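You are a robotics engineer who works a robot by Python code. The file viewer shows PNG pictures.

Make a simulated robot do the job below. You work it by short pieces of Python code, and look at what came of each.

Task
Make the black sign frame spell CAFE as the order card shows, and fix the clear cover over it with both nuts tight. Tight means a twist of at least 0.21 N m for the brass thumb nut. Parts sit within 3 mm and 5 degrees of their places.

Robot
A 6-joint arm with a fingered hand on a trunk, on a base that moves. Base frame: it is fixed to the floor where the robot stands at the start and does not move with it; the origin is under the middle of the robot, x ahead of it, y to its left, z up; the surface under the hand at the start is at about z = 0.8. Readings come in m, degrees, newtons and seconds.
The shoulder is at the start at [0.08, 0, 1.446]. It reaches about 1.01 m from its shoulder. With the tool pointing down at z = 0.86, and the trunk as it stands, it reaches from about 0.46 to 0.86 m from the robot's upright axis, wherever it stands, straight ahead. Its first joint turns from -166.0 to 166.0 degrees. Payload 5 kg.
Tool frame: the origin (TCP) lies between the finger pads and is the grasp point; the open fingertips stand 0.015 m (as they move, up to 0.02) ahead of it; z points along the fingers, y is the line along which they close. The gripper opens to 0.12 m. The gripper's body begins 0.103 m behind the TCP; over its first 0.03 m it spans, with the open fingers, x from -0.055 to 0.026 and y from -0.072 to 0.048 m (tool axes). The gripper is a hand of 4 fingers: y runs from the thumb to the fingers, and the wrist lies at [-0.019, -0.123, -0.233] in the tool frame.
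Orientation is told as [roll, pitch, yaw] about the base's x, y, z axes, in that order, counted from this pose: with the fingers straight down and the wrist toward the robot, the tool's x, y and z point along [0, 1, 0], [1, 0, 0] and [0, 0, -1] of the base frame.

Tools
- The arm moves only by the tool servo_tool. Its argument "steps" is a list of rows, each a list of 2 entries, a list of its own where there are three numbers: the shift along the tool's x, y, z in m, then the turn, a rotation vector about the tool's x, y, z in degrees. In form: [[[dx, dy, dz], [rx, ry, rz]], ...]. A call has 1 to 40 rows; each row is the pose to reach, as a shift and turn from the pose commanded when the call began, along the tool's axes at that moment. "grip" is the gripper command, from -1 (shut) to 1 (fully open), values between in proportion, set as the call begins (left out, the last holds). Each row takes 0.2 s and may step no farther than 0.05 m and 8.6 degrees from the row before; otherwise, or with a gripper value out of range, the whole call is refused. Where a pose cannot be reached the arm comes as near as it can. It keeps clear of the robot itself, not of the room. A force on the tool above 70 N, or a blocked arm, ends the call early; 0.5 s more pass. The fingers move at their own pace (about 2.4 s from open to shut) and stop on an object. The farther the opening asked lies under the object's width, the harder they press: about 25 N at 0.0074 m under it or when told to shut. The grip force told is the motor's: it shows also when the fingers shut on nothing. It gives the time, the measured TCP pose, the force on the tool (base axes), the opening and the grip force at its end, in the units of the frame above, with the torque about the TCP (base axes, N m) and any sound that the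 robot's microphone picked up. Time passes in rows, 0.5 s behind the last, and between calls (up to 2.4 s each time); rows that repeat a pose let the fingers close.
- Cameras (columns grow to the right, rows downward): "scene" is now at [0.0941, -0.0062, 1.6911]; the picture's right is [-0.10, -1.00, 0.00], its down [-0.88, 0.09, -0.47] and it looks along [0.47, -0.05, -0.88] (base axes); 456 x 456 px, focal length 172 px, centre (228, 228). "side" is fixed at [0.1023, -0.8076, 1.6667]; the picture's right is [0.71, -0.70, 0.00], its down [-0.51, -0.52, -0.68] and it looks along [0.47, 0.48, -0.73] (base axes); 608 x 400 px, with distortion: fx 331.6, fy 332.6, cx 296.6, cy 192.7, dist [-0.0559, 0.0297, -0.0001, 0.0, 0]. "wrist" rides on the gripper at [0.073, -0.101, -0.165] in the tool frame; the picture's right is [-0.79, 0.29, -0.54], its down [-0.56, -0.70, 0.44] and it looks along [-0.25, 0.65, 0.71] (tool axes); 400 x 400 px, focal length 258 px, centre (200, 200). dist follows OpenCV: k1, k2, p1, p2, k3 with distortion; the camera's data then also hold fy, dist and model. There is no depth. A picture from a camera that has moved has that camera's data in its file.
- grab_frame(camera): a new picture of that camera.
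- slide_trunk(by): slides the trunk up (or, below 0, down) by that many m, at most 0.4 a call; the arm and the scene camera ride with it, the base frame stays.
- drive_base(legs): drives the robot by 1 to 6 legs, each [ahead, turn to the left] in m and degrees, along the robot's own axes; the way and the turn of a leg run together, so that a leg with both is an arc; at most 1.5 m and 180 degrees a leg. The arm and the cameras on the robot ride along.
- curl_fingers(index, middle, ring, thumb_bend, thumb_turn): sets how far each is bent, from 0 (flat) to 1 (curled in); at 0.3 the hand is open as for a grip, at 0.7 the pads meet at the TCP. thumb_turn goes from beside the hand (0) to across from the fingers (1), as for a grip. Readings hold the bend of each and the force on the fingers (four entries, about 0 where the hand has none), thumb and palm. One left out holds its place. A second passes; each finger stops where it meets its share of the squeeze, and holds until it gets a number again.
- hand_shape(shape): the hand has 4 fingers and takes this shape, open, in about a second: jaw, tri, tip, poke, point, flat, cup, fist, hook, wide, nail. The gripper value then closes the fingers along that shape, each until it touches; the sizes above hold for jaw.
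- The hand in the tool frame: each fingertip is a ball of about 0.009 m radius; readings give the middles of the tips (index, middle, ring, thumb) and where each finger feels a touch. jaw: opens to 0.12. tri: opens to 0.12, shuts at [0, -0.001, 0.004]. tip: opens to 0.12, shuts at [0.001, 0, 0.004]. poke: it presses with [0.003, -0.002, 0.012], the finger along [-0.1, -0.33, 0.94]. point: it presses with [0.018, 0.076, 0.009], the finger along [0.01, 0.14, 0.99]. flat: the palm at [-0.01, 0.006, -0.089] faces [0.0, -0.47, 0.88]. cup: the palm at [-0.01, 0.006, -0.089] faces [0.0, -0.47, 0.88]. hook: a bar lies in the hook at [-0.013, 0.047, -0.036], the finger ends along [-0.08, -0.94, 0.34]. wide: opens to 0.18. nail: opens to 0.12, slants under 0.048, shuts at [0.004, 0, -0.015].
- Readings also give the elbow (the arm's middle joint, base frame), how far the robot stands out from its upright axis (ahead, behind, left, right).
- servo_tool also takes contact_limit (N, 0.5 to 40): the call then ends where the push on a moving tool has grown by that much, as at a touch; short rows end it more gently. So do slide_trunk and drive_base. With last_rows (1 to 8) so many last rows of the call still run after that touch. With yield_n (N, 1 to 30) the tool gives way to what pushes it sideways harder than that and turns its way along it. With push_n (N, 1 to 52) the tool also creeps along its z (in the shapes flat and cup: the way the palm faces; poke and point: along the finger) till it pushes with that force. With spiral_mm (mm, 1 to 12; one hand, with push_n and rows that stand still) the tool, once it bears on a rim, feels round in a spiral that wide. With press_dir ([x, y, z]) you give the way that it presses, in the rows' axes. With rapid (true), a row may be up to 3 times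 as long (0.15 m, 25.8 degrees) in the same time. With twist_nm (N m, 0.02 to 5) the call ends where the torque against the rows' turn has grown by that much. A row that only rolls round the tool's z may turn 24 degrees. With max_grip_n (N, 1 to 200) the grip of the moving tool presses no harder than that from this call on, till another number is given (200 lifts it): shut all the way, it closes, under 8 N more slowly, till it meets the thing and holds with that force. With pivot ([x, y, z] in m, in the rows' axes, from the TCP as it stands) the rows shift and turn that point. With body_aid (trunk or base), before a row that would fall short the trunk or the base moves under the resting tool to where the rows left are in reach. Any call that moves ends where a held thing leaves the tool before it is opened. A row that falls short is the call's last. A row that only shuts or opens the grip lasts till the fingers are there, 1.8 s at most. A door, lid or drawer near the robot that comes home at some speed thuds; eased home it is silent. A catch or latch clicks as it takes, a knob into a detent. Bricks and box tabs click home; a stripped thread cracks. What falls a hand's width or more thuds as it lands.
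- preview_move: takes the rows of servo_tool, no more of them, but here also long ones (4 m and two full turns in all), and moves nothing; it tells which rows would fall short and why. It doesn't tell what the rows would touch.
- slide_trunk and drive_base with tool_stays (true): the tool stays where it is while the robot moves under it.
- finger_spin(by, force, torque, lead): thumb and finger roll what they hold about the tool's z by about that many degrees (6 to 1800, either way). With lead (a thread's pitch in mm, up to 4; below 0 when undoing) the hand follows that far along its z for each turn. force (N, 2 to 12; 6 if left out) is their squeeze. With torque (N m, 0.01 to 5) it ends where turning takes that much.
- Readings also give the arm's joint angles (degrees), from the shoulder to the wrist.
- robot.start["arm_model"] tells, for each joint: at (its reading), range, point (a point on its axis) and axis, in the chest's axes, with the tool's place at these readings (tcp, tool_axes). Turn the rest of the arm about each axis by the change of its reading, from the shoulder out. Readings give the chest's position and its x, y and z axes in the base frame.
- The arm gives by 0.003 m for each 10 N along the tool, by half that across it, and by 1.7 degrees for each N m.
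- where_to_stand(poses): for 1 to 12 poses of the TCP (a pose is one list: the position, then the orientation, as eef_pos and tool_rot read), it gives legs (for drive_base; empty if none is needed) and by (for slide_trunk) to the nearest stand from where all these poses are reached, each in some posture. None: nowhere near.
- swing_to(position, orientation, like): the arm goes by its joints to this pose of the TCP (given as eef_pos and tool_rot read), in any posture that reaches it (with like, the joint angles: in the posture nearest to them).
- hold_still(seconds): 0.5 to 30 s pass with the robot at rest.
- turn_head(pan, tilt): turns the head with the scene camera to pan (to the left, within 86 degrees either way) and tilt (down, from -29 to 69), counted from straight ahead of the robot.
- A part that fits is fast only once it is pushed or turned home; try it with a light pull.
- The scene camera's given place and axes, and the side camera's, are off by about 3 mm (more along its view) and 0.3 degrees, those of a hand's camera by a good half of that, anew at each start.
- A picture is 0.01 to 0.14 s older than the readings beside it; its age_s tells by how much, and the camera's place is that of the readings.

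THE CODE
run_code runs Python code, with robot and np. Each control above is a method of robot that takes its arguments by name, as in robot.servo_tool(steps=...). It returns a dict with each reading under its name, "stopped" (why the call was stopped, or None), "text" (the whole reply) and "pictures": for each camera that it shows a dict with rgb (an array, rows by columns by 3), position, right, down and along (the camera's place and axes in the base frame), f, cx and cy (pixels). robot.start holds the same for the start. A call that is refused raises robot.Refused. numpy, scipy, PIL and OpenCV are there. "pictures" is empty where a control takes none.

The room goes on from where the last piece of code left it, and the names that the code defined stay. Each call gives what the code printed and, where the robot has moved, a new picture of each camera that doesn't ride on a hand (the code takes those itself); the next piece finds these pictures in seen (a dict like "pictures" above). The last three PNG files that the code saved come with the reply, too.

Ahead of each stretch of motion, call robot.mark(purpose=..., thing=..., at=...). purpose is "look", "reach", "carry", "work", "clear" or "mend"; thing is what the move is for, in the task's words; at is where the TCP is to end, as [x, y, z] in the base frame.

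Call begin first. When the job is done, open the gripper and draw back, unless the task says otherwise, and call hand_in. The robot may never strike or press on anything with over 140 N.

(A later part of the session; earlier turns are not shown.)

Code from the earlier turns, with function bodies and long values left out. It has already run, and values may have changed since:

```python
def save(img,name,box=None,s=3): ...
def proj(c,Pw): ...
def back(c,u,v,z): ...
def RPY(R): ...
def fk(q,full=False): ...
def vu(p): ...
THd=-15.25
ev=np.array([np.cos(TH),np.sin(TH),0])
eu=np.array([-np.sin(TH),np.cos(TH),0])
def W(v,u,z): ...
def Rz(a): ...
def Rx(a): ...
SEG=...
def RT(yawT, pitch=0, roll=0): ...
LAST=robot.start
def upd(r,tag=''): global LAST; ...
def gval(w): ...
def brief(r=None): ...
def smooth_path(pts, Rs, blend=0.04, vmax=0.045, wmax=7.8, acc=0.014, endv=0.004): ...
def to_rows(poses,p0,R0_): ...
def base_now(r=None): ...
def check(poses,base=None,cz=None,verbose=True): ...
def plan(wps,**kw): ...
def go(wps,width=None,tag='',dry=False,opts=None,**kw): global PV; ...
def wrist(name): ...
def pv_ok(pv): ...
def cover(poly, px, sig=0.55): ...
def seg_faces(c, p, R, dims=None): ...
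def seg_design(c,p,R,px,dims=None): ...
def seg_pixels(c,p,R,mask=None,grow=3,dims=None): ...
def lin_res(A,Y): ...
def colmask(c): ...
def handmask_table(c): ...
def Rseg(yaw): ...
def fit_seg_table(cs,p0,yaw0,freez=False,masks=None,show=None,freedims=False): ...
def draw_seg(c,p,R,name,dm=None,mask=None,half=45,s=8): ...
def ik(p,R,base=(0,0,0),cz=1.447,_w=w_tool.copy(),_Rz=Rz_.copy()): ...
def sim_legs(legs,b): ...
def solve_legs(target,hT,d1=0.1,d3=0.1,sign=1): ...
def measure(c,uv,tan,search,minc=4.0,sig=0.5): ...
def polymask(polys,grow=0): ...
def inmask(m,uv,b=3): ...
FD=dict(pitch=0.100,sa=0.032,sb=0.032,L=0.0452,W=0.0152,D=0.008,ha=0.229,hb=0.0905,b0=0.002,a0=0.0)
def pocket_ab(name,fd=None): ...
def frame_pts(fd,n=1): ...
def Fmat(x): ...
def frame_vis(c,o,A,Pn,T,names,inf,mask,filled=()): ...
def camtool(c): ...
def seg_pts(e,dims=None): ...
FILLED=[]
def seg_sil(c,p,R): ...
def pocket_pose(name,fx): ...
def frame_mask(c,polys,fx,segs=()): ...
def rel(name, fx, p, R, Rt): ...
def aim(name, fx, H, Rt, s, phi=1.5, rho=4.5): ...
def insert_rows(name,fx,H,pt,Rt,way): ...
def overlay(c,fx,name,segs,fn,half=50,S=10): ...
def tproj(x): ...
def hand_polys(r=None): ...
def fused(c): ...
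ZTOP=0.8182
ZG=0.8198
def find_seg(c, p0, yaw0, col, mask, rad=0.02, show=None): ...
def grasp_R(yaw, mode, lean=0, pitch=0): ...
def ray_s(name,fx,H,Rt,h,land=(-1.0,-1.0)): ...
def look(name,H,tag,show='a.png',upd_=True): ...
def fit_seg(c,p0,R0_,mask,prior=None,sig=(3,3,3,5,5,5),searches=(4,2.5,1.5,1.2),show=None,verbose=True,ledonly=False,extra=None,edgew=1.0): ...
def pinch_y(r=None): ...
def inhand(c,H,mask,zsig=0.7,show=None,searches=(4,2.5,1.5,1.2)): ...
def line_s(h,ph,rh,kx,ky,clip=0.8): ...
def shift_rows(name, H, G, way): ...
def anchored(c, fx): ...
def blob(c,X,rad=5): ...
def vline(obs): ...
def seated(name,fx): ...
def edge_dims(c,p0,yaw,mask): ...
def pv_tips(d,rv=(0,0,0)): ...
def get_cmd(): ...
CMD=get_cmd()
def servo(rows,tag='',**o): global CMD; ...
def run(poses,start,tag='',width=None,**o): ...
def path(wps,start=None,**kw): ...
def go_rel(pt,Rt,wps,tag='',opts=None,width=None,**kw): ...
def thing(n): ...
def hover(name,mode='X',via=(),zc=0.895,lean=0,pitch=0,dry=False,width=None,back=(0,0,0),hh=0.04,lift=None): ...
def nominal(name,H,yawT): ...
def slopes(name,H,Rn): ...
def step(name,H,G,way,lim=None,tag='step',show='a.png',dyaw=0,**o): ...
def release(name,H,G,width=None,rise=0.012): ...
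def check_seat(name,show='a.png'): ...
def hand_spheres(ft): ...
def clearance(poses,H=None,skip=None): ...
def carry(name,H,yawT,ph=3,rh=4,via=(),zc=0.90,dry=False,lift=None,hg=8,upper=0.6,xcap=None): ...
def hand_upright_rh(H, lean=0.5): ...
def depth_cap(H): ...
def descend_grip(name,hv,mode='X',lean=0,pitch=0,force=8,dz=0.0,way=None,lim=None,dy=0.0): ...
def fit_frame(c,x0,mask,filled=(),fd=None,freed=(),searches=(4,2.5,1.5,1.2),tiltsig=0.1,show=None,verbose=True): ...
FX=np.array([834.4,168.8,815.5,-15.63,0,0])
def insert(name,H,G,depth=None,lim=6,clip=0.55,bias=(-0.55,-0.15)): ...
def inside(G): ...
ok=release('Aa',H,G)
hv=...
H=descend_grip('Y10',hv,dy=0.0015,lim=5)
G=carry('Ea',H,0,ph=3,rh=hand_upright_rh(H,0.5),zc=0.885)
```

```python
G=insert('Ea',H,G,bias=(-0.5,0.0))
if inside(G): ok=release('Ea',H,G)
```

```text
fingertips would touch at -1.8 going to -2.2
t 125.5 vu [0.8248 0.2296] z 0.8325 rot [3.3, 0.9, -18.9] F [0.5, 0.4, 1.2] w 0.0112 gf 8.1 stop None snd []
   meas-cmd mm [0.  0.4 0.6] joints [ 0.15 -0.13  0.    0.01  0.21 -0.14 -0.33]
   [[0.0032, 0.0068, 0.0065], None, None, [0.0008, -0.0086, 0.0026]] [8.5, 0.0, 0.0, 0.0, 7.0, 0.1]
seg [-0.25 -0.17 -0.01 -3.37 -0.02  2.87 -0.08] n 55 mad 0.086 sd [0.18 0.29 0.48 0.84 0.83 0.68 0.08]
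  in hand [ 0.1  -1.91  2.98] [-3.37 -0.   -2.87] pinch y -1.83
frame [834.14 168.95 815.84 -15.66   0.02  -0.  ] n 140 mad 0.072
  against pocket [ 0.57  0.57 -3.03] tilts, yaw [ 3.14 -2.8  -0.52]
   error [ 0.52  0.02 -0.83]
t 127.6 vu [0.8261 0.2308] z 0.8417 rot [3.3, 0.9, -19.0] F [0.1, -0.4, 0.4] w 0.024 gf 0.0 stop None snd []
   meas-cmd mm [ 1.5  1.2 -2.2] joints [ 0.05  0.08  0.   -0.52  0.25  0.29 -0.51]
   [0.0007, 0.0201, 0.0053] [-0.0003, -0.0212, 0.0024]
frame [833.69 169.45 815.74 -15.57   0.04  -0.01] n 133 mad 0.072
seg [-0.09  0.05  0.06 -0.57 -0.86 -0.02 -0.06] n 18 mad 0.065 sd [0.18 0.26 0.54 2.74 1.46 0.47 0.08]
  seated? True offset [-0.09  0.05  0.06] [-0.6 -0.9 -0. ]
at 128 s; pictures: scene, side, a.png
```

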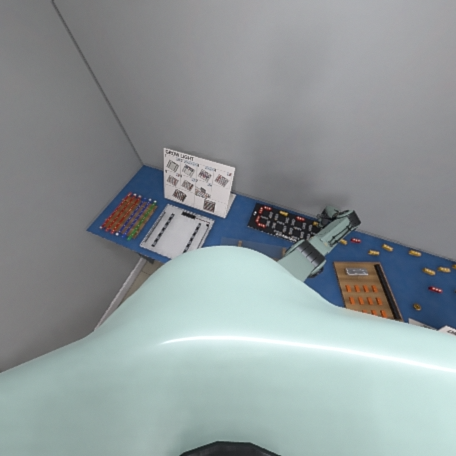

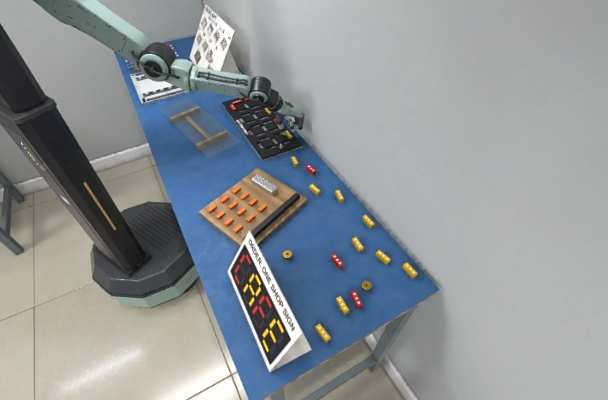

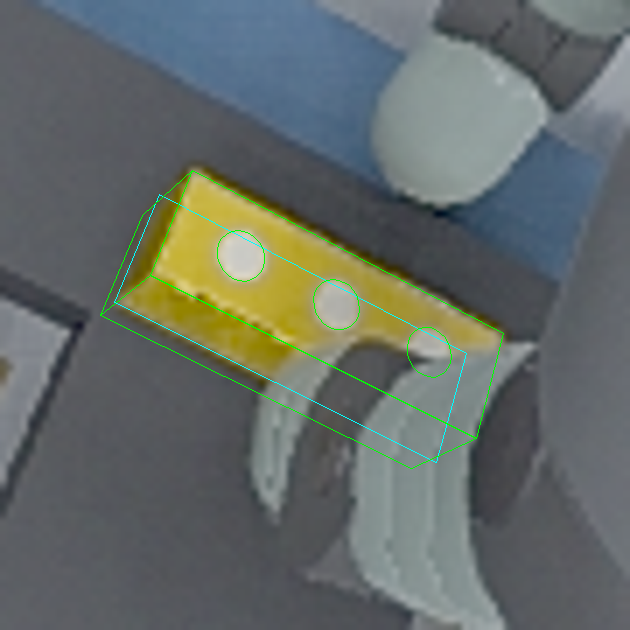

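```python
s=SEG['Y1'];pS=np.array([s[0],s[1],0.90])+0.03*eu-0.01*ev;RS=RT(-22)
legs=solve_legs(W(0.255,0.035,0),-15,d1=0.12,d3=0.18);print(legs)
tr=sim_legs(legs,base_now()[0])
for x,y,h in tr[::4].tolist()+[tr[-1].tolist()]:
    q=ik(pS,RS,(x,y,h),1.446);col=max(vu(np.array([x,y,0])+Rz(h)@[a,b,0])[0] for a in (-0.27,-0.07) for b in (-0.09,0.09))
    print(vu([x,y]).round(3),round(h-THd),None if q is None else (q[0].round(0),round(q[1],3),round(q[2],3)),'column v',round(col,3))
poses=path([(CMD[0]+[0,0,0.05]-0.02*ev,CMD[1]),(pS,RS)],blend=0.04);check(poses);print(robot.preview_move(steps=to_rows(poses,*CMD))['text'][:200])
```

```text
[[0.12, -121.2534787851637], [0.27649364629453943, 0.0], [0.18, 79.22724395347973]]
[0.102 0.503] 21 (array([ 61.,  34.,   0.,  62.,  12., -62., -21.]), np.float64(0.605), np.float64(0.681)) column v 0.069
[0.126 0.507] -3 (array([ 37.,  28.,   0.,  74.,  12., -66., -19.]), np.float64(0.564), np.float64(0.645)) column v 0.061
[0.149 0.501] -28 (array([ 10.,  22.,   0.,  83.,  10., -69., -16.]), np.float64(0.528), np.float64(0.614)) column v 0.128
[0.167 0.485] -52 (array([-18.,  19.,   0.,  87.,   7., -70., -12.]), np.float64(0.507), np.float64(0.596)) column v 0.195
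[0.178 0.464] -76 (array([-47.,  19.,   0.,  88.,   5., -70.,  -7.]), np.float64(0.505), np.float64(0.594)) column v 0.248
[0.178 0.432] -94 (array([-70.,  20.,   0.,  86.,   2., -69.,  -3.]), np.float64(0.512), np.float64(0.6)) column v 0.288
[0.174 0.377] -94 (array([-76.,  17.,   0.,  90.,  -2., -70.,   4.]), np.float64(0.495), np.float64(0.586)) column v 0.284
[0.17  0.322] -94 (array([-82.,  16.,   0.,  92.,  -6., -71.,  10.]), np.float64(0.485), np.float64(0.577)) column v 0.28
[0.166 0.267] -94 (array([-89.,  15.,   0.,  93., -10., -73.,  16.]), np.float64(0.48), np.float64(0.573)) column v 0.276
[0.162 0.212] -94 (array([-95.,  16.,   0.,  92., -14., -74.,  23.]), np.float64(0.482), np.float64(0.575)) column v 0.272
[0.159 0.161] -90 (array([-97.,  16.,   0.,  92., -18., -75.,  29.]), np.float64(0.484), np.float64(0.576)) column v 0.25
[0.163 0.126] -74 (array([-86.,  13.,   0.,  96., -20., -78.,  32.]), np.float64(0.463), np.float64(0.559)) column v 0.231
[0.178 0.093] -59 (array([-74.,   9.,   0., 101., -22., -80.,  35.]), np.float64(0.435), np.float64(0.536)) column v 0.218
[0.2   0.065] -43 (array([-62.,   5.,   0., 107., -23., -83.,  38.]), np.float64(0.401), np.float64(0.508)) column v 0.21
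[0.23  0.045] -27 (array([-48.,  -1.,   0., 113., -25., -84.,  40.]), np.float64(0.362), np.float64(0.479)) column v 0.208
[0.255 0.035] -15 (array([-37.,  -5.,   0., 118., -25., -85.,  40.]), np.float64(0.331), np.float64(0.456)) column v 0.211
rows 8 j1 59.0 67.0 j6max 64.0 j4 44.0 60.0 rho 0.611 0.627 front rho None dmax 0.722
every row is in reach
fingertips at the last pose, as now bent (base frame): [[0.779, -0.102, 0.895], [0.751, -0.098, 0.958], [0.736, -0.113, 0.967], [0.746, -0.078, 0.897]]
at 128 s; pictures: scene, side
```

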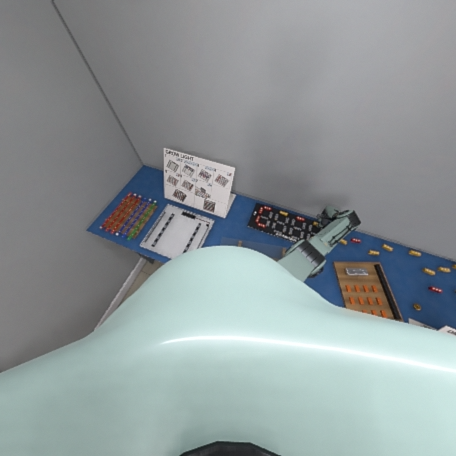

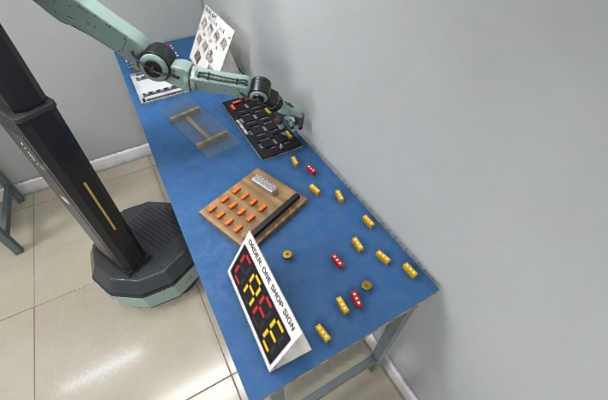

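```python
legs=solve_legs(W(0.255,0.035,0),-15,d1=0.01,d3=0.16);print(legs)
tr=sim_legs(legs,base_now()[0]);worst=0
for x,y,h in tr:
    q=ik(pS,RS,(x,y,h),1.446);worst=max(worst,max(vu(np.array([x,y,0])+Rz(h)@[a,b,0])[0] for a in (-0.27,-0.07) for b in (-0.09,0.09)));assert q is not None and q[2]<0.72
print('column v max',worst)
assert worst<0.26
robot.mark(purpose='reach',thing='yellow segment',at=[float(s[0]),float(s[1]),0.82])
run(poses,CMD,'over Y1',width=0.032)
r=upd(robot.drive_base(legs=[[round(a,4),round(b,2)] for a,b in legs],tool_stays=True),'drive B');print(r['text']);print(base_now(),vu(base_now()[0]))
CMD=get_cmd();print(vu(CMD[0]),CMD[0][2],RPY(CMD[1]))
c=wrist('atB');save(c,'a.png',None,2.5)
```

```text
[[0.01, -108.8379322372241], [0.3524604259172687, 0.0], [0.16, 66.81169740554014]]
column v max 0.2337987599529554
rows 8 j1 59.0 67.0 j6max 64.0 j4 44.0 60.0 rho 0.611 0.627 front rho None dmax 0.722
t 129.7 vu [0.7596 0.1121] z 0.8982 rot [0.1, 0.0, -37.0] F [-0.1, -0.5, 0.1] w 0.0325 gf 0.0 stop None snd []
   meas-cmd mm [ 0.1 -0.7 -1.8] joints [ 0.13 -0.14  0.   -0.2   0.42  0.22 -0.55]
time_s: 162.2
eef_pos: [0.7622, -0.0838, 0.8998]
tool_rot: [0.2, -0.2, -36.8]
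force: [0.7, 0.7, -0.4]
torque: [-0.01, -0.01, 0.0]
gripper_width: 0.0327
grip_force: 0.0
shape: tip
bend: [0.59, 0.93, 0.95, 0.59, 1.0]
finger forces: [0.0, 0.1, 0.0, 0.1, 0.0, 0.1]
fingertips: [[0.0007, 0.024, 0.0051], [-0.0125, -0.0047, -0.0549], [-0.0325, -0.009, -0.066], [0.0006, -0.0257, 0.0024]]
joint angles: [-37.8, -5.7, 0.0, 118.2, -25.5, -84.9, 41.2]
elbow: [0.3268, -0.0724, 1.0375]
trunk travel left (down, up): [-0.725, 0.115]
robot x, y, heading: [0.258, -0.034, -29.1]
stands out: [0.521, 0.296, 0.338, 0.338]
chest position: [0.2584, -0.0346, 1.4455]
chest axes: [[0.8717, -0.49, 0.0001], [0.49, 0.8717, 0.0], [-0.0001, 0.0, 1.0]]
head pan, tilt: [-5.6, 62.0]
((0.2584, -0.0346, np.float64(-29.341211389141378)), 1.4455) [0.2584 0.0346]
[0.7576 0.1191] 0.898974283678751 [  0.0693  -0.1705 -36.793 ]
at 162 s; pictures: scene, side, a.png
```

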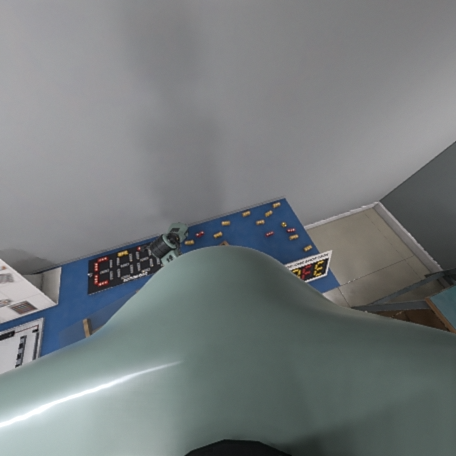

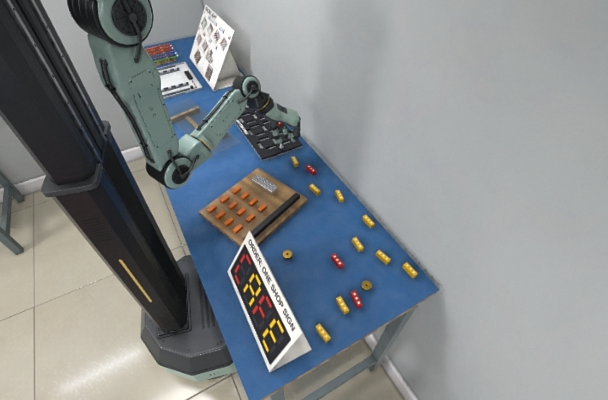

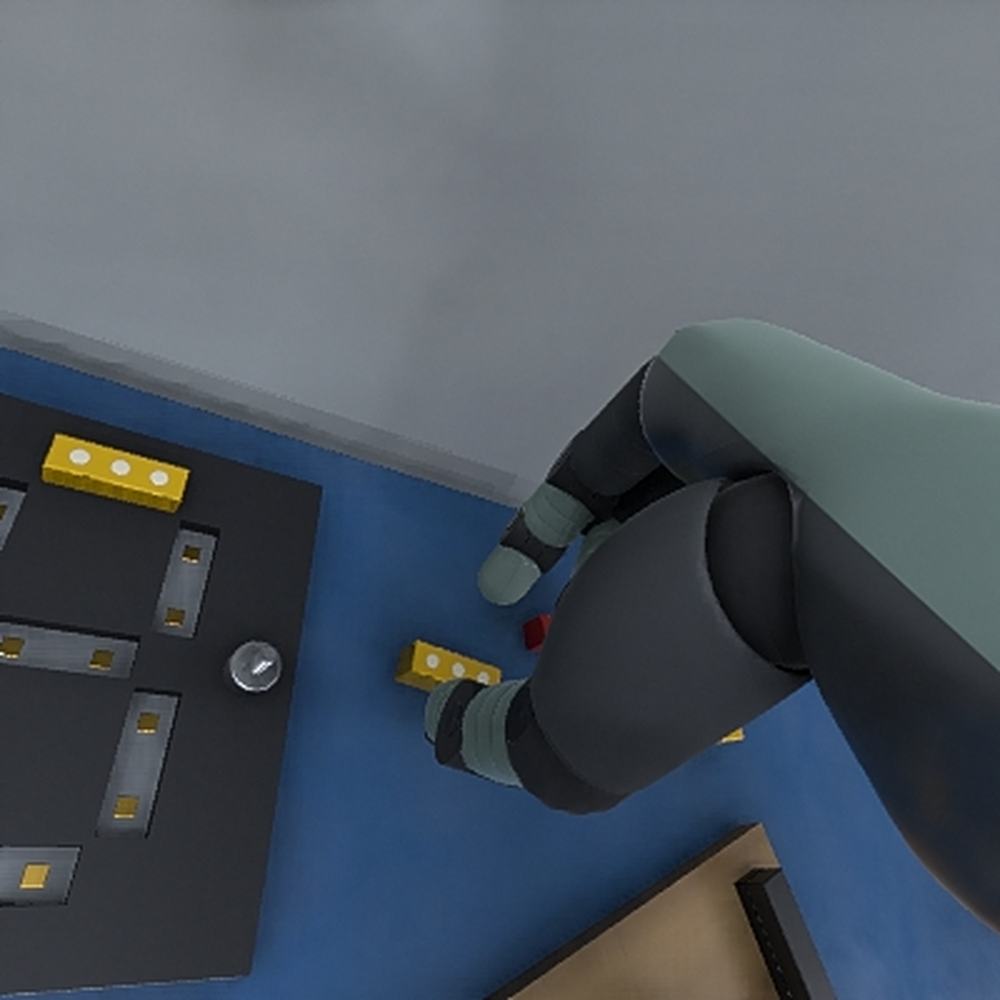

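```python
hp,ix=hand_polys();fx=fit_frame(c,FX,frame_mask(c,hp+[ix],FX),filled=FILLED,searches=(5,4,2.5,1.5,1.2))
s=SEG['Y1'];p,y=find_seg(c,s,s[2],'Y',polymask(hp+[ix],3),rad=0.012);print('Y1',p,y);SEG['Y1']=(p[0],p[1],y)
def hover(name,mode='X',via=(),zc=0.895,lean=0,pitch=-2.5,dry=False,width=None,back=(0,0,0),hh=0.04,lift=None,direct=False):
    s=SEG[name];pg=np.array([s[0],s[1],ZG]);Rg=grasp_R(s[2],mode,lean,pitch);p,R=CMD
    up=np.array([p[0],p[1],zc]) if lift is None else p+lift
    wps=([] if direct else [(up,R)])+list(via)+[(np.array([pg[0],pg[1],max(zc,ZG+hh+0.03)])+back,Rg),(pg+[0,0,hh]+back,Rg)]
    poses=path(wps,blend=([] if direct else [0.045])+[0.12]*len(via)+[0.035])
    cl=clearance(poses[2:]+[(pg,Rg)]);print('  clearance mm',cl)
    if dry: check(poses);print(robot.preview_move(steps=to_rows(poses,*CMD))['text'][:300]);return poses
    if min(cl.values())<1.0: raise RuntimeError('too close')
    robot.mark(purpose='reach',thing=thing(name),at=[float(x) for x in pg])
    run(poses,CMD,'hover '+name,width or (0.032 if mode=='X' else 0.060))
    c=wrist('hover'+name);hp,ix=hand_polys();p1,y1=find_seg(c,s,s[2],name[0],polymask(hp+[ix],3),show='b.png',rad=0.012)
    print('  found',p1,round(y1,1),'moved by',((p1[:2]-s[:2])*1000).round(1),round(y1-s[2],1));return c,p1,y1
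hv=hover('R6',lean=-5,direct=True)
save(hv[0],'c.png',None,2.5)
```

```text
frame [834.44 170.33 815.01 -15.58   0.01  -0.  ] n 80 mad 0.081
seg [-0.46 -1.27  0.02  0.    0.    4.98  0.22] n 32 mad 0.118 sd [0.25 0.26 0.4  0.1  0.1  0.76 0.24]
Y1 [ 0.7644 -0.1245  0.8182] -24.519438419620485
  clearance mm {'seg': 154.7, 'stud': 109.9, 'wall': 27.5}
rows 8 j1 -36.0 -12.0 j6max 83.0 j4 111.0 119.0 rho 0.319 0.332 front rho 0.319 dmax 0.488
t 164.3 vu [0.7996 0.0135] z 0.8598 rot [-4.9, -2.7, -10.0] F [0.8, -1.0, 0.2] w 0.0327 gf 0.1 stop None snd []
   meas-cmd mm [-1.   0.2  0. ] joints [ 0.05 -0.06  0.   -0.09  0.07  0.18 -0.03]
seg [ 1.23 -0.52 -0.25 -0.01  0.    0.67  0.  ] n 75 mad 0.091 sd [0.16 0.2  0.36 0.1  0.1  0.32 0.08]
  found [ 0.7787 -0.1959  0.818 ] -7.8 moved by [2.7 1.6] 2.2
at 164 s; pictures: scene, side, b.png, c.png
```

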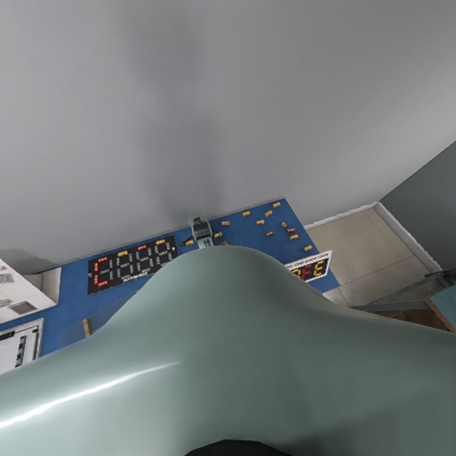

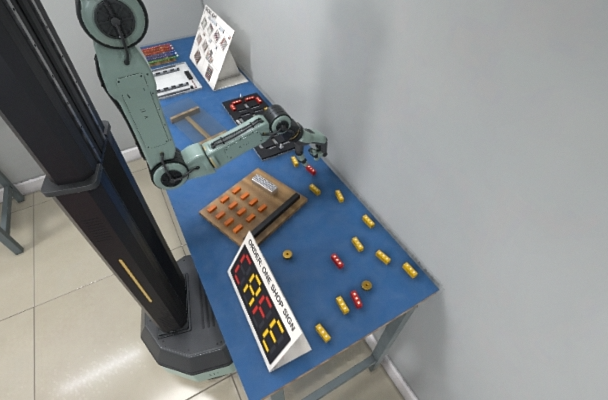

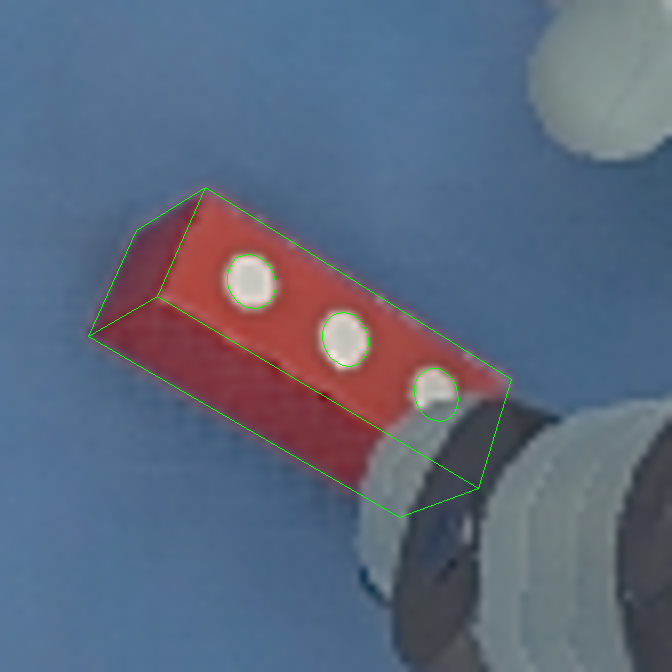

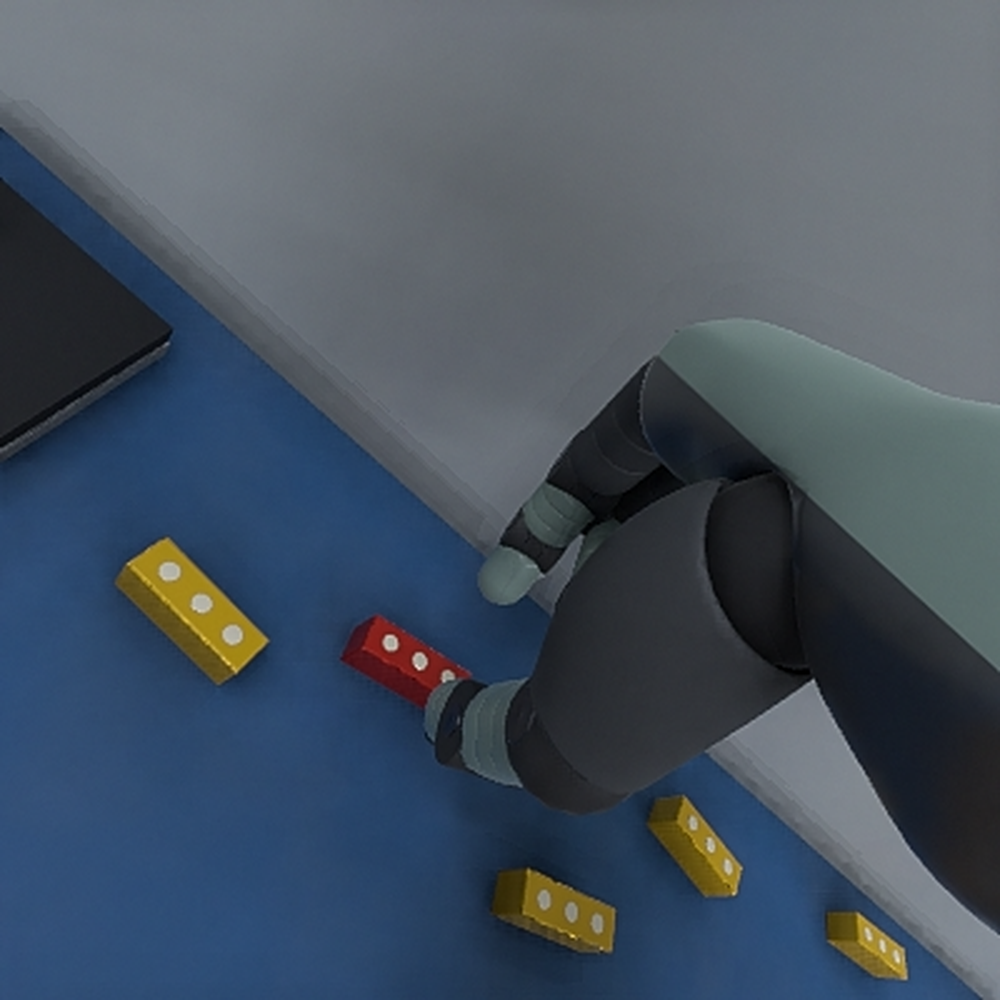

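```python
def update_segs(c,names):
    hp,ix=hand_polys();m=polymask(hp+[ix],3);o,A=Fmat(FX)
    for n in names:
        s=SEG[n];uv=proj(c,[s[0],s[1],ZTOP])
        if inmask(m,uv[None],12)[0]: print(n,'not in view');continue
        p,y=find_seg(c,s,s[2],n[0],m,rad=0.012);print(n,p.round(4),round(y,1),'shift',((p[:2]-s[:2])*1000).round(1),'frame ab',(A.T@(p-o)*1000).round(1)[:2]);SEG[n]=(p[0],p[1],y)
update_segs(hv[0],['Y1','Y2','Y3','Y4'])
o,A=Fmat(FX);print('table edge',[(A.T@(back(hv[0],u/2.5,v/2.5,0.7995)-o)*1000).round(1)[:2] for u,v in [(2,130),(478,548),(708,752),(985,998)]])
H=descend_grip('R6',hv,lean=-5,pitch=-2.5)
carry('Ff',H,90,ph=2,rh=1.5,via=[(W(0.765,0.18,0.90),RT(45,0,-4))],dry=True);
```

```text
seg [ 0.44  0.55 -0.26  0.    0.01  0.45 -0.09] n 91 mad 0.057 sd [0.06 0.14 0.31 0.1  0.1  0.17 0.05]
Y1 [ 0.7676 -0.1204  0.8179] -24.1 shift [3.2 4.1] frame ab [-296.5   13.5]
seg [ 0.11  0.92 -0.03  0.   -0.   -2.6   0.17] n 34 mad 0.139 sd [0.44 0.13 0.4  0.1  0.1  0.39 0.15]
Y2 [ 0.7151 -0.2803  0.8182] -6.1 shift [ 1.1 -2.8] frame ab [-464.7    6.1]
seg [ 1.72  0.2  -0.13  0.01 -0.05 -0.19 -0.21] n 100 mad 0.076 sd [0.36 0.34 0.35 0.1  0.1  0.33 0.09]
Y3 [ 0.7541 -0.3554  0.8181] -28.7 shift [3.1 4.6] frame ab [-526.4   63.9]
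seg [ 2.77  1.3  -0.11 -0.01 -0.02 -2.17 -0.19] n 100 mad 0.089 sd [0.74 0.24 0.37 0.1  0.1  0.32 0.11]
Y4 [ 0.7372 -0.492   0.8181] -12.7 shift [1.2 5.5] frame ab [-662.6   84.5]
table edge [array([-130.3,  118.6]), array([-372.5,  121. ]), array([-540.2,  121.5]), array([-816. ,  122.3])]
rows 5 j1 -12.0 -11.0 j6max 64.0 j4 105.0 110.0 rho 0.333 0.335 front rho 0.333 dmax 0.519
t 165.5 vu [0.8013 0.0142] z 0.8207 rot [-5.1, -2.4, -7.8] F [-0.7, 0.1, 0.2] w 0.0327 gf 0.2 stop None snd []
   meas-cmd mm [-0.2 -0.   0.1] joints [ 0.09  0.15  0.   -0.1   0.13 -0.22 -0.12]
seg [-0.72  1.43  0.02  0.01  0.01 -0.33 -0.  ] n 76 mad 0.098 sd [0.3  0.41 0.59 0.15 0.15 0.4  0.06]
  before closing: in tool [0.35 0.11 2.8 ] fused z 0.8207 cmd z 0.8202
t 167.0 vu [0.8012 0.0142] z 0.8209 rot [-5.1, -2.4, -7.8] F [0.3, 0.6, -0.1] w 0.0115 gf 7.4 stop None snd []
   meas-cmd mm [-0.3  0.1  0.3] joints [ 0.09  0.14  0.   -0.09  0.03 -0.22 -0.13]
   [0.0019, 0.012, 0.0056] [0.0001, -0.0163, 0.0028] [[0.002, 0.0057, 0.0047], None, None, [0.0001, -0.0078, 0.0035]] [5.2, 0.0, 0.0, 0.0, 5.3, 0.0]
seg [-0.27  0.1  -0.44 -2.6  -0.08  2.26  0.01] n 54 mad 0.117 sd [0.22 0.31 0.44 0.9  0.86 0.8  0.08]
  in hand [ 0.09 -1.85  2.92] [-2.78  0.17 -2.02] pinch y -1.73
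  clearance mm {'seg': 4.4, 'stud': 37.5, 'wall': 25.2}
rows 20 j1 -41.0 -11.0 j6max 87.0 j4 79.0 117.0 rho 0.33 0.511 front rho 0.33 dmax 0.628
every row is in reach
fingertips at the last pose, as now bent (base frame): [[0.859, 0.155, 0.837], [0.865, 0.138, 0.901], [0.883, 0.128, 0.912], [0.852, 0.128, 0.84]]
at 167 s; pictures: scene, side, a.png
```

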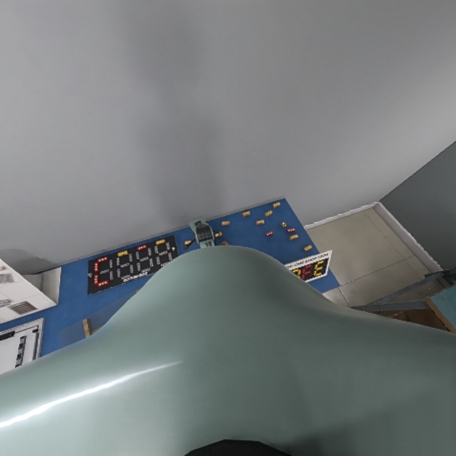

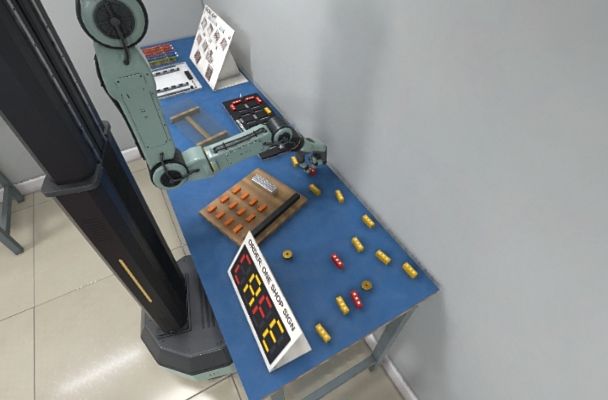

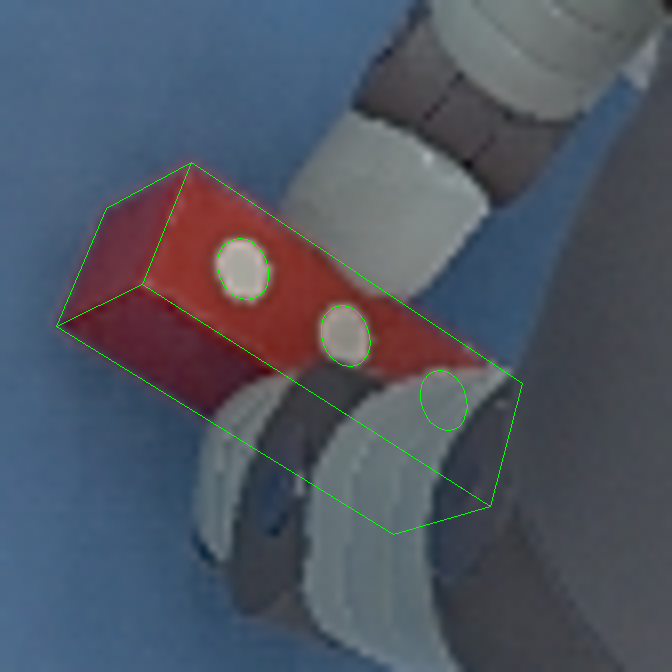

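```python
WALLB=0.127
G=carry('Ff',H,90,ph=2,rh=0.5,via=[(W(0.765,0.18,0.90),RT(45,0,-4))])
```

```text
clearance mm {'seg': 4.4, 'stud': 37.5, 'wall': 31.3}
rows 20 j1 -41.0 -11.0 j6max 87.0 j4 79.0 117.0 rho 0.33 0.509 front rho 0.33 dmax 0.628
t 171.4 vu [0.788  0.3612] z 0.8421 rot [-3.2, 0.7, 72.2] F [-0.2, -0.4, -0.3] w 0.0112 gf 8.6 stop None snd []
   meas-cmd mm [-1.6 -0.8 -0.3] joints [-0.06 -0.09  0.    0.13  0.05  0.11  0.01]
  wanted [-3.68 -3.79  8.  ] slopes 0.46 0.52
seg [-0.15 -0.45 -0.35 -2.5  -0.8   3.17  0.04] n 54 mad 0.125 sd [0.21 0.31 0.44 0.98 0.8  0.76 0.09]
  in hand [ 0.2  -1.29  2.85] [-2.76  0.93 -2.9 ] pinch y -0.91
frame [834.68 168.64 816.46 -15.66   0.17   0.04] n 377 mad 0.065
  against pocket [-5.58 -2.21  8.09] tilts, yaw [2.58 0.56 0.92]
at 171 s; pictures: scene, side, a.png
```

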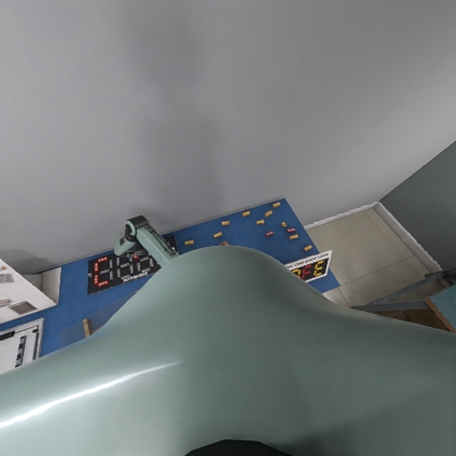

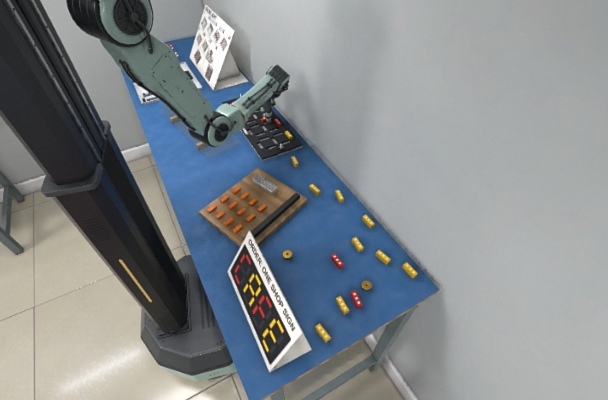

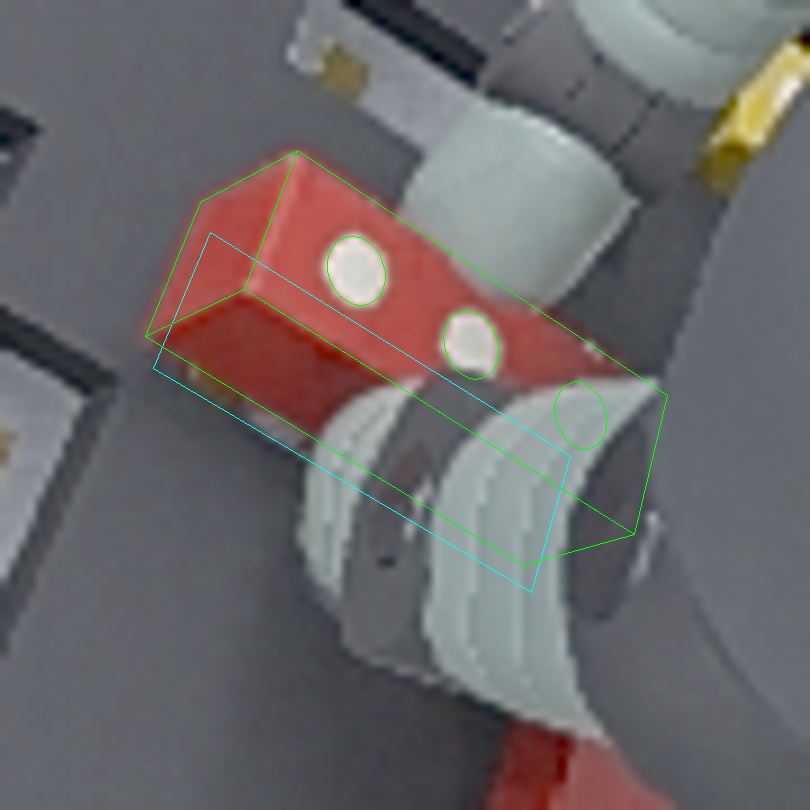

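```python
G=insert('Ff',H,G,bias=(-0.3,-0.1))
if inside(G): ok=release('Ff',H,G)
```

```text
fingertips would touch at -1.9 going to -2.2
t 172.9 vu [0.7959 0.3652] z 0.833 rot [-3.1, 0.6, 71.2] F [-1.1, 0.5, -0.2] w 0.0112 gf 7.9 stop None snd []
   meas-cmd mm [0.7 0.  0.9] joints [ 0.02 -0.06  0.   -0.1   0.    0.2  -0.05]
   [[0.002, 0.007, 0.0061], None, None, [0.001, -0.0077, 0.0028]] [7.8, 0.0, 0.1, 0.0, 7.3, 0.0]
seg [-0.06 -0.3  -0.43 -3.73 -1.34  3.25  0.01] n 52 mad 0.083 sd [0.22 0.31 0.44 0.92 0.81 0.77 0.08]
  in hand [ 0.31 -1.45  2.92] [-4.    1.48 -2.85] pinch y -1.14
frame [834.22 168.92 816.48 -15.56   0.18   0.1 ] n 394 mad 0.062
  against pocket [ 0.29  0.84 -2.96] tilts, yaw [ 3.14 -0.66  0.05]
   error [ 0.04  0.39 -0.76]
t 174.9 vu [0.7948 0.3664] z 0.8426 rot [-3.1, 0.7, 71.1] F [0.6, -0.2, -0.1] w 0.0211 gf 0.1 stop None snd []
   meas-cmd mm [-0.   1.4 -1.5] joints [ 0.01  0.01  0.   -0.21 -0.04  0.37 -0.12]
   [0.0004, 0.0201, 0.005] [-0.0001, -0.0212, 0.0029]
frame [834.51 168.58 816.66 -15.59   0.1    0.08] n 391 mad 0.066
seg [-0.21  0.15 -0.41  0.28 -0.17 -0.16  0.02] n 20 mad 0.062 sd [0.2  0.23 0.47 2.65 1.32 0.46 0.08]
  seated? True offset [-0.21  0.15 -0.41] [ 0.3 -0.2 -0.2]
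at 175 s; pictures: scene, side, a.png
```

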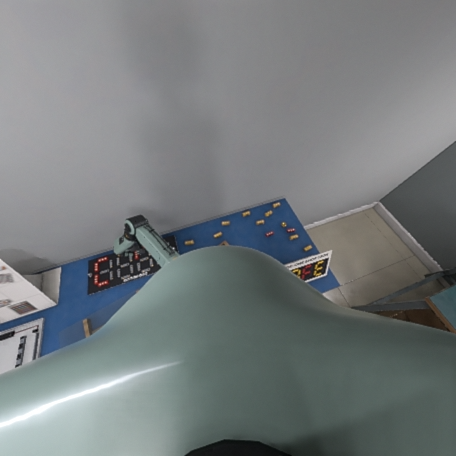

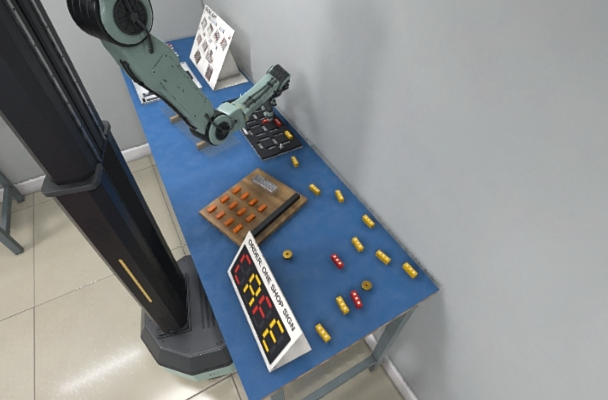

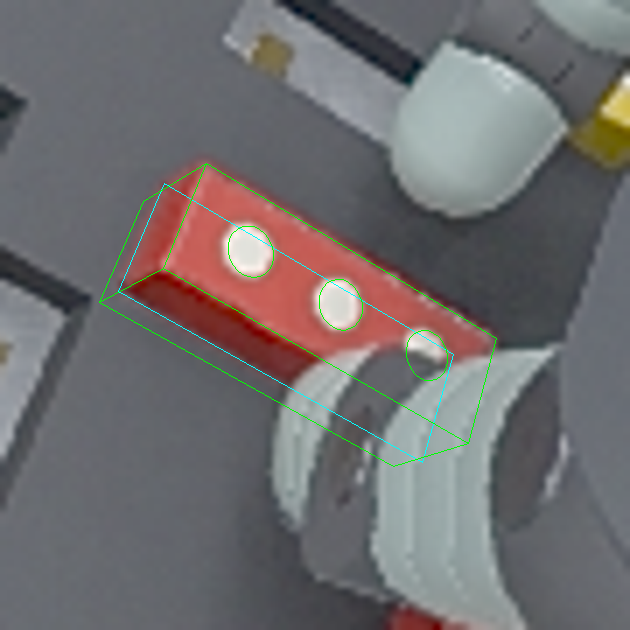

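```python
_clear0=clearance
def clearance(poses,H=None,loose=()):
    d=_clear0(poses,H);S=hand_spheres(LAST['fingertips']);b,cz=base_now();best=9;bl=9
    for p,R in poses:
        X=p+S[:,:3]@R.T;rad=S[:,3];q=ik(p,R,b,cz)
        if q is not None:
            pts=fk(q[0],True)[2]@Rz(b[2]).T+[b[0],b[1],cz];X=np.r_[X,np.linspace(pts[3],pts[5],8)];rad=np.r_[rad,np.full(8,0.06)]
        T=np.c_[X@ev,X@eu,X[:,2]];e=np.abs(T-[0.4135,-0.385,0.8785])-[0.0535,0.155,0.0785]
        best=min(best,(np.linalg.norm(np.maximum(e,0),axis=1)-rad).min())
    d['card']=round(float(best)*1000,1);return d
hv=hover('R7',via=[(W(0.76,0.0,0.90),RT(35))])
update_segs(hv[0],['Y6','Y7','R8','Y8','Y5','Y9']);save(hv[0],'c.png',None,2.5)
```

```text
clearance mm {'seg': 56.5, 'stud': 43.2, 'wall': 31.5, 'card': 31.6}
rows 22 j1 -41.0 49.0 j6max 92.0 j4 80.0 116.0 rho 0.344 0.513 front rho 0.344 dmax 0.622
t 179.6 vu [ 0.6679 -0.3596] z 0.8609 rot [0.1, -2.4, -12.7] F [0.2, 0.3, -0.3] w 0.0307 gf 0.1 stop None snd []
   meas-cmd mm [0.3 0.4 1.1] joints [-0.13  0.11  0.   -0.04 -0.19 -0.28 -0.08]
seg [ 1.46  0.05  0.06  0.02 -0.01 -0.69  0.01] n 70 mad 0.101 sd [0.14 0.21 0.37 0.1  0.1  0.39 0.08]
  found [ 0.5513 -0.5211  0.8183] -13.7 moved by [1.8 1.9] -0.7
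Y6 not in view
seg [ 0.62  0.23  0.33  0.    0.    1.97 -0.11] n 79 mad 0.144 sd [0.13 0.38 0.38 0.1  0.1  0.41 0.09]
Y7 [ 0.6415 -0.5263  0.8185] -19.5 shift [0.5 2.7] frame ab [-721.4    1.5]
seg [ 1.19  0.54  0.04 -0.01 -0.03 -1.44 -0.01] n 100 mad 0.107 sd [0.32 0.21 0.36 0.1  0.1  0.26 0.07]
R8 [ 0.4975 -0.6367  0.8182] -25.9 shift [1.5 2.3] frame ab [-866.5 -107.4]
Y8 not in view
Y5 not in view
Y9 not in view
at 180 s; pictures: scene, side, b.png, c.png
```

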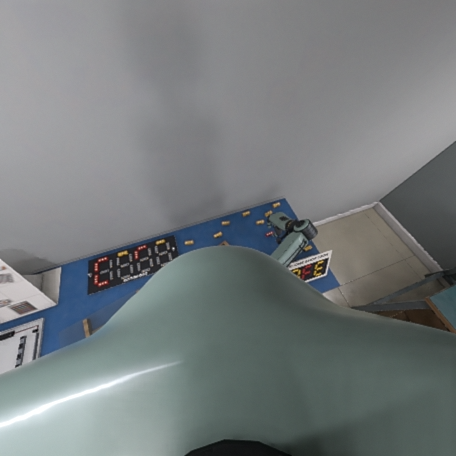

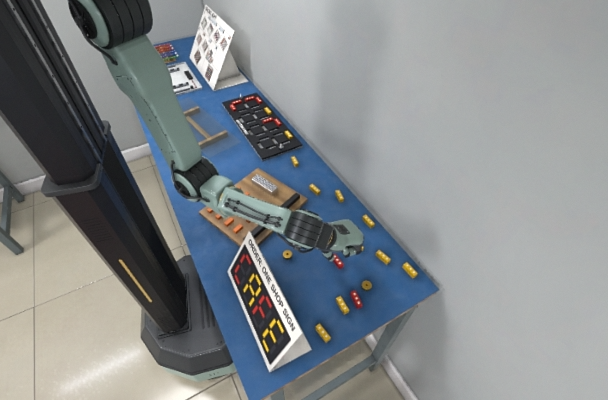

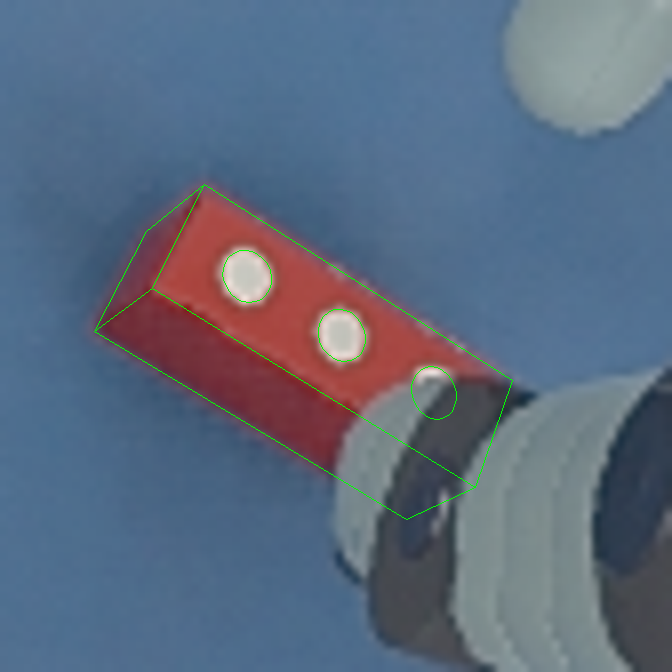

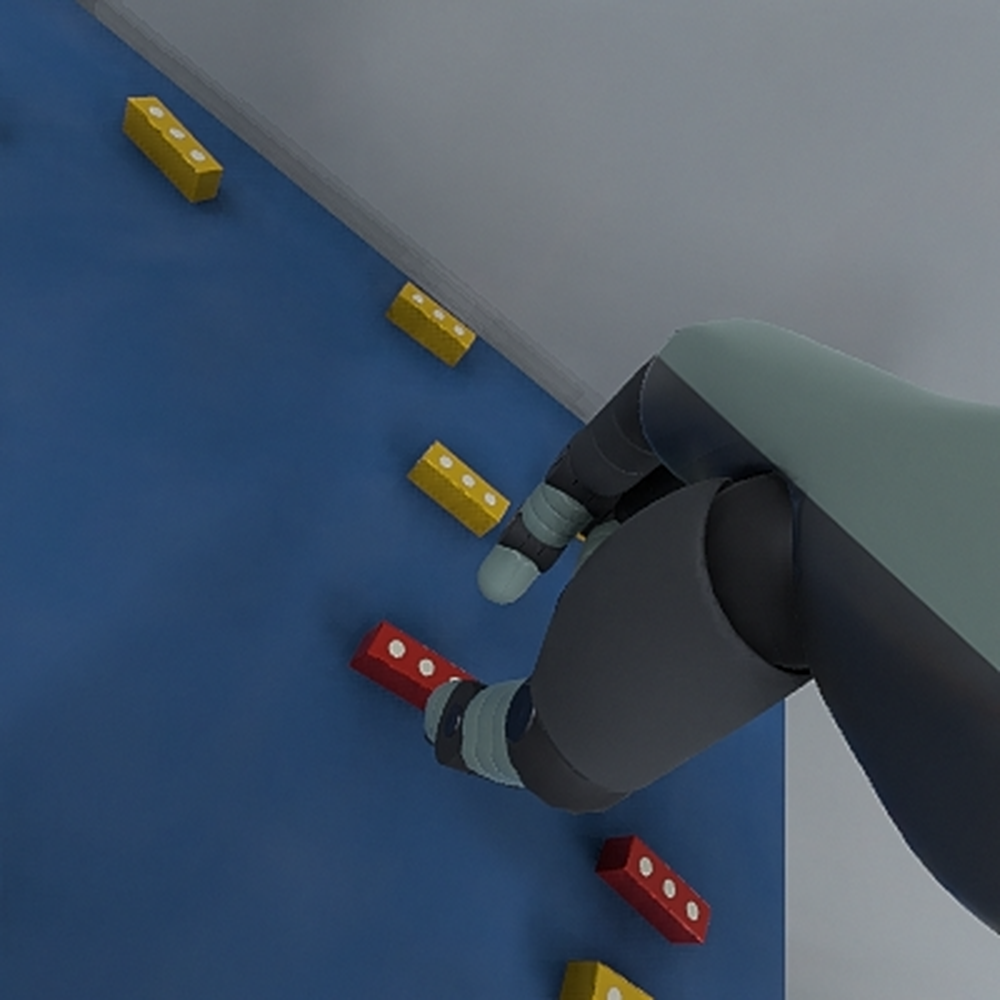

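```python
H=descend_grip('R7',hv,pitch=-2.5,dz=-0.0005)
G=carry('Fg',H,0,ph=3,rh=1.0,via=[(W(0.745,-0.02,0.90),RT(0))])
```

```text
rows 5 j1 49.0 49.0 j6max 84.0 j4 87.0 92.0 rho 0.444 0.444 front rho 0.444 dmax 0.596
t 181.1 vu [ 0.6682 -0.3606] z 0.8218 rot [0.0, -2.7, -13.7] F [-0.9, 0.9, 0.6] w 0.0307 gf 0.0 stop None snd []
   meas-cmd mm [-1.2  0.2  1.7] joints [ 0.12 -0.05  0.    0.08  0.13  0.06 -0.07]
seg [-1.19  0.43 -0.7   0.01 -0.    0.24 -0.01] n 80 mad 0.069 sd [0.25 0.4  0.6  0.15 0.15 0.36 0.06]
  before closing: in tool [ 2.07 -0.6   3.5 ] fused z 0.8214 cmd z 0.8197
t 182.4 vu [ 0.6682 -0.3606] z 0.8214 rot [0.0, -2.7, -13.7] F [0.0, 0.3, 0.2] w 0.0102 gf 7.7 stop None snd []
   meas-cmd mm [-1.2  0.2  1.3] joints [ 0.11 -0.03  0.    0.05  0.13  0.17 -0.16]
   [0.001, 0.0116, 0.0051] [0.0003, -0.0164, 0.0032] [[0.0017, 0.0052, 0.0042], None, None, [-0.0006, -0.0085, 0.0028]] [6.0, 0.0, 0.0, 0.1, 6.0, 0.0]
seg [-0.33  0.42 -0.76 -3.26  0.13  2.18  0.01] n 54 mad 0.095 sd [0.19 0.31 0.46 0.86 0.98 0.8  0.08]
  in hand [ 1.74 -2.6   3.54] [-3.26 -0.03 -2.17] pinch y -2.14
  clearance mm {'seg': 4.1, 'stud': 37.3, 'wall': 70.1, 'card': 38.3}
rows 25 j1 -59.0 49.0 j6max 89.0 j4 89.0 124.0 rho 0.284 0.446 front rho 0.284 dmax 0.59
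t 187.8 vu [0.7609 0.3325] z 0.8401 rot [2.9, 1.7, -17.6] F [0.1, 0.4, 0.1] w 0.0083 gf 8.5 stop None snd []
   meas-cmd mm [ 1.1  0.  -2.7] joints [-0.01  0.06  0.   -0.33  0.08  0.25 -0.1 ]
  wanted [-2.64 -3.3   8.  ] slopes 0.34 0.48
seg [ 0.67  0.21 -0.09  0.05 -0.25  2.78  0.02] n 53 mad 0.097 sd [0.18 0.3  0.44 0.91 1.03 0.9  0.08]
  in hand [ 2.74 -2.35  2.88] [ 0.04  0.38 -2.76] pinch y -2.3
frame [834.78 169.48 815.55 -15.58   0.1   -0.03] n 363 mad 0.074
  against pocket [-4.63 -3.99  7.06] tilts, yaw [3.33 4.35 0.75]
at 188 s; pictures: scene, side, a.png
```

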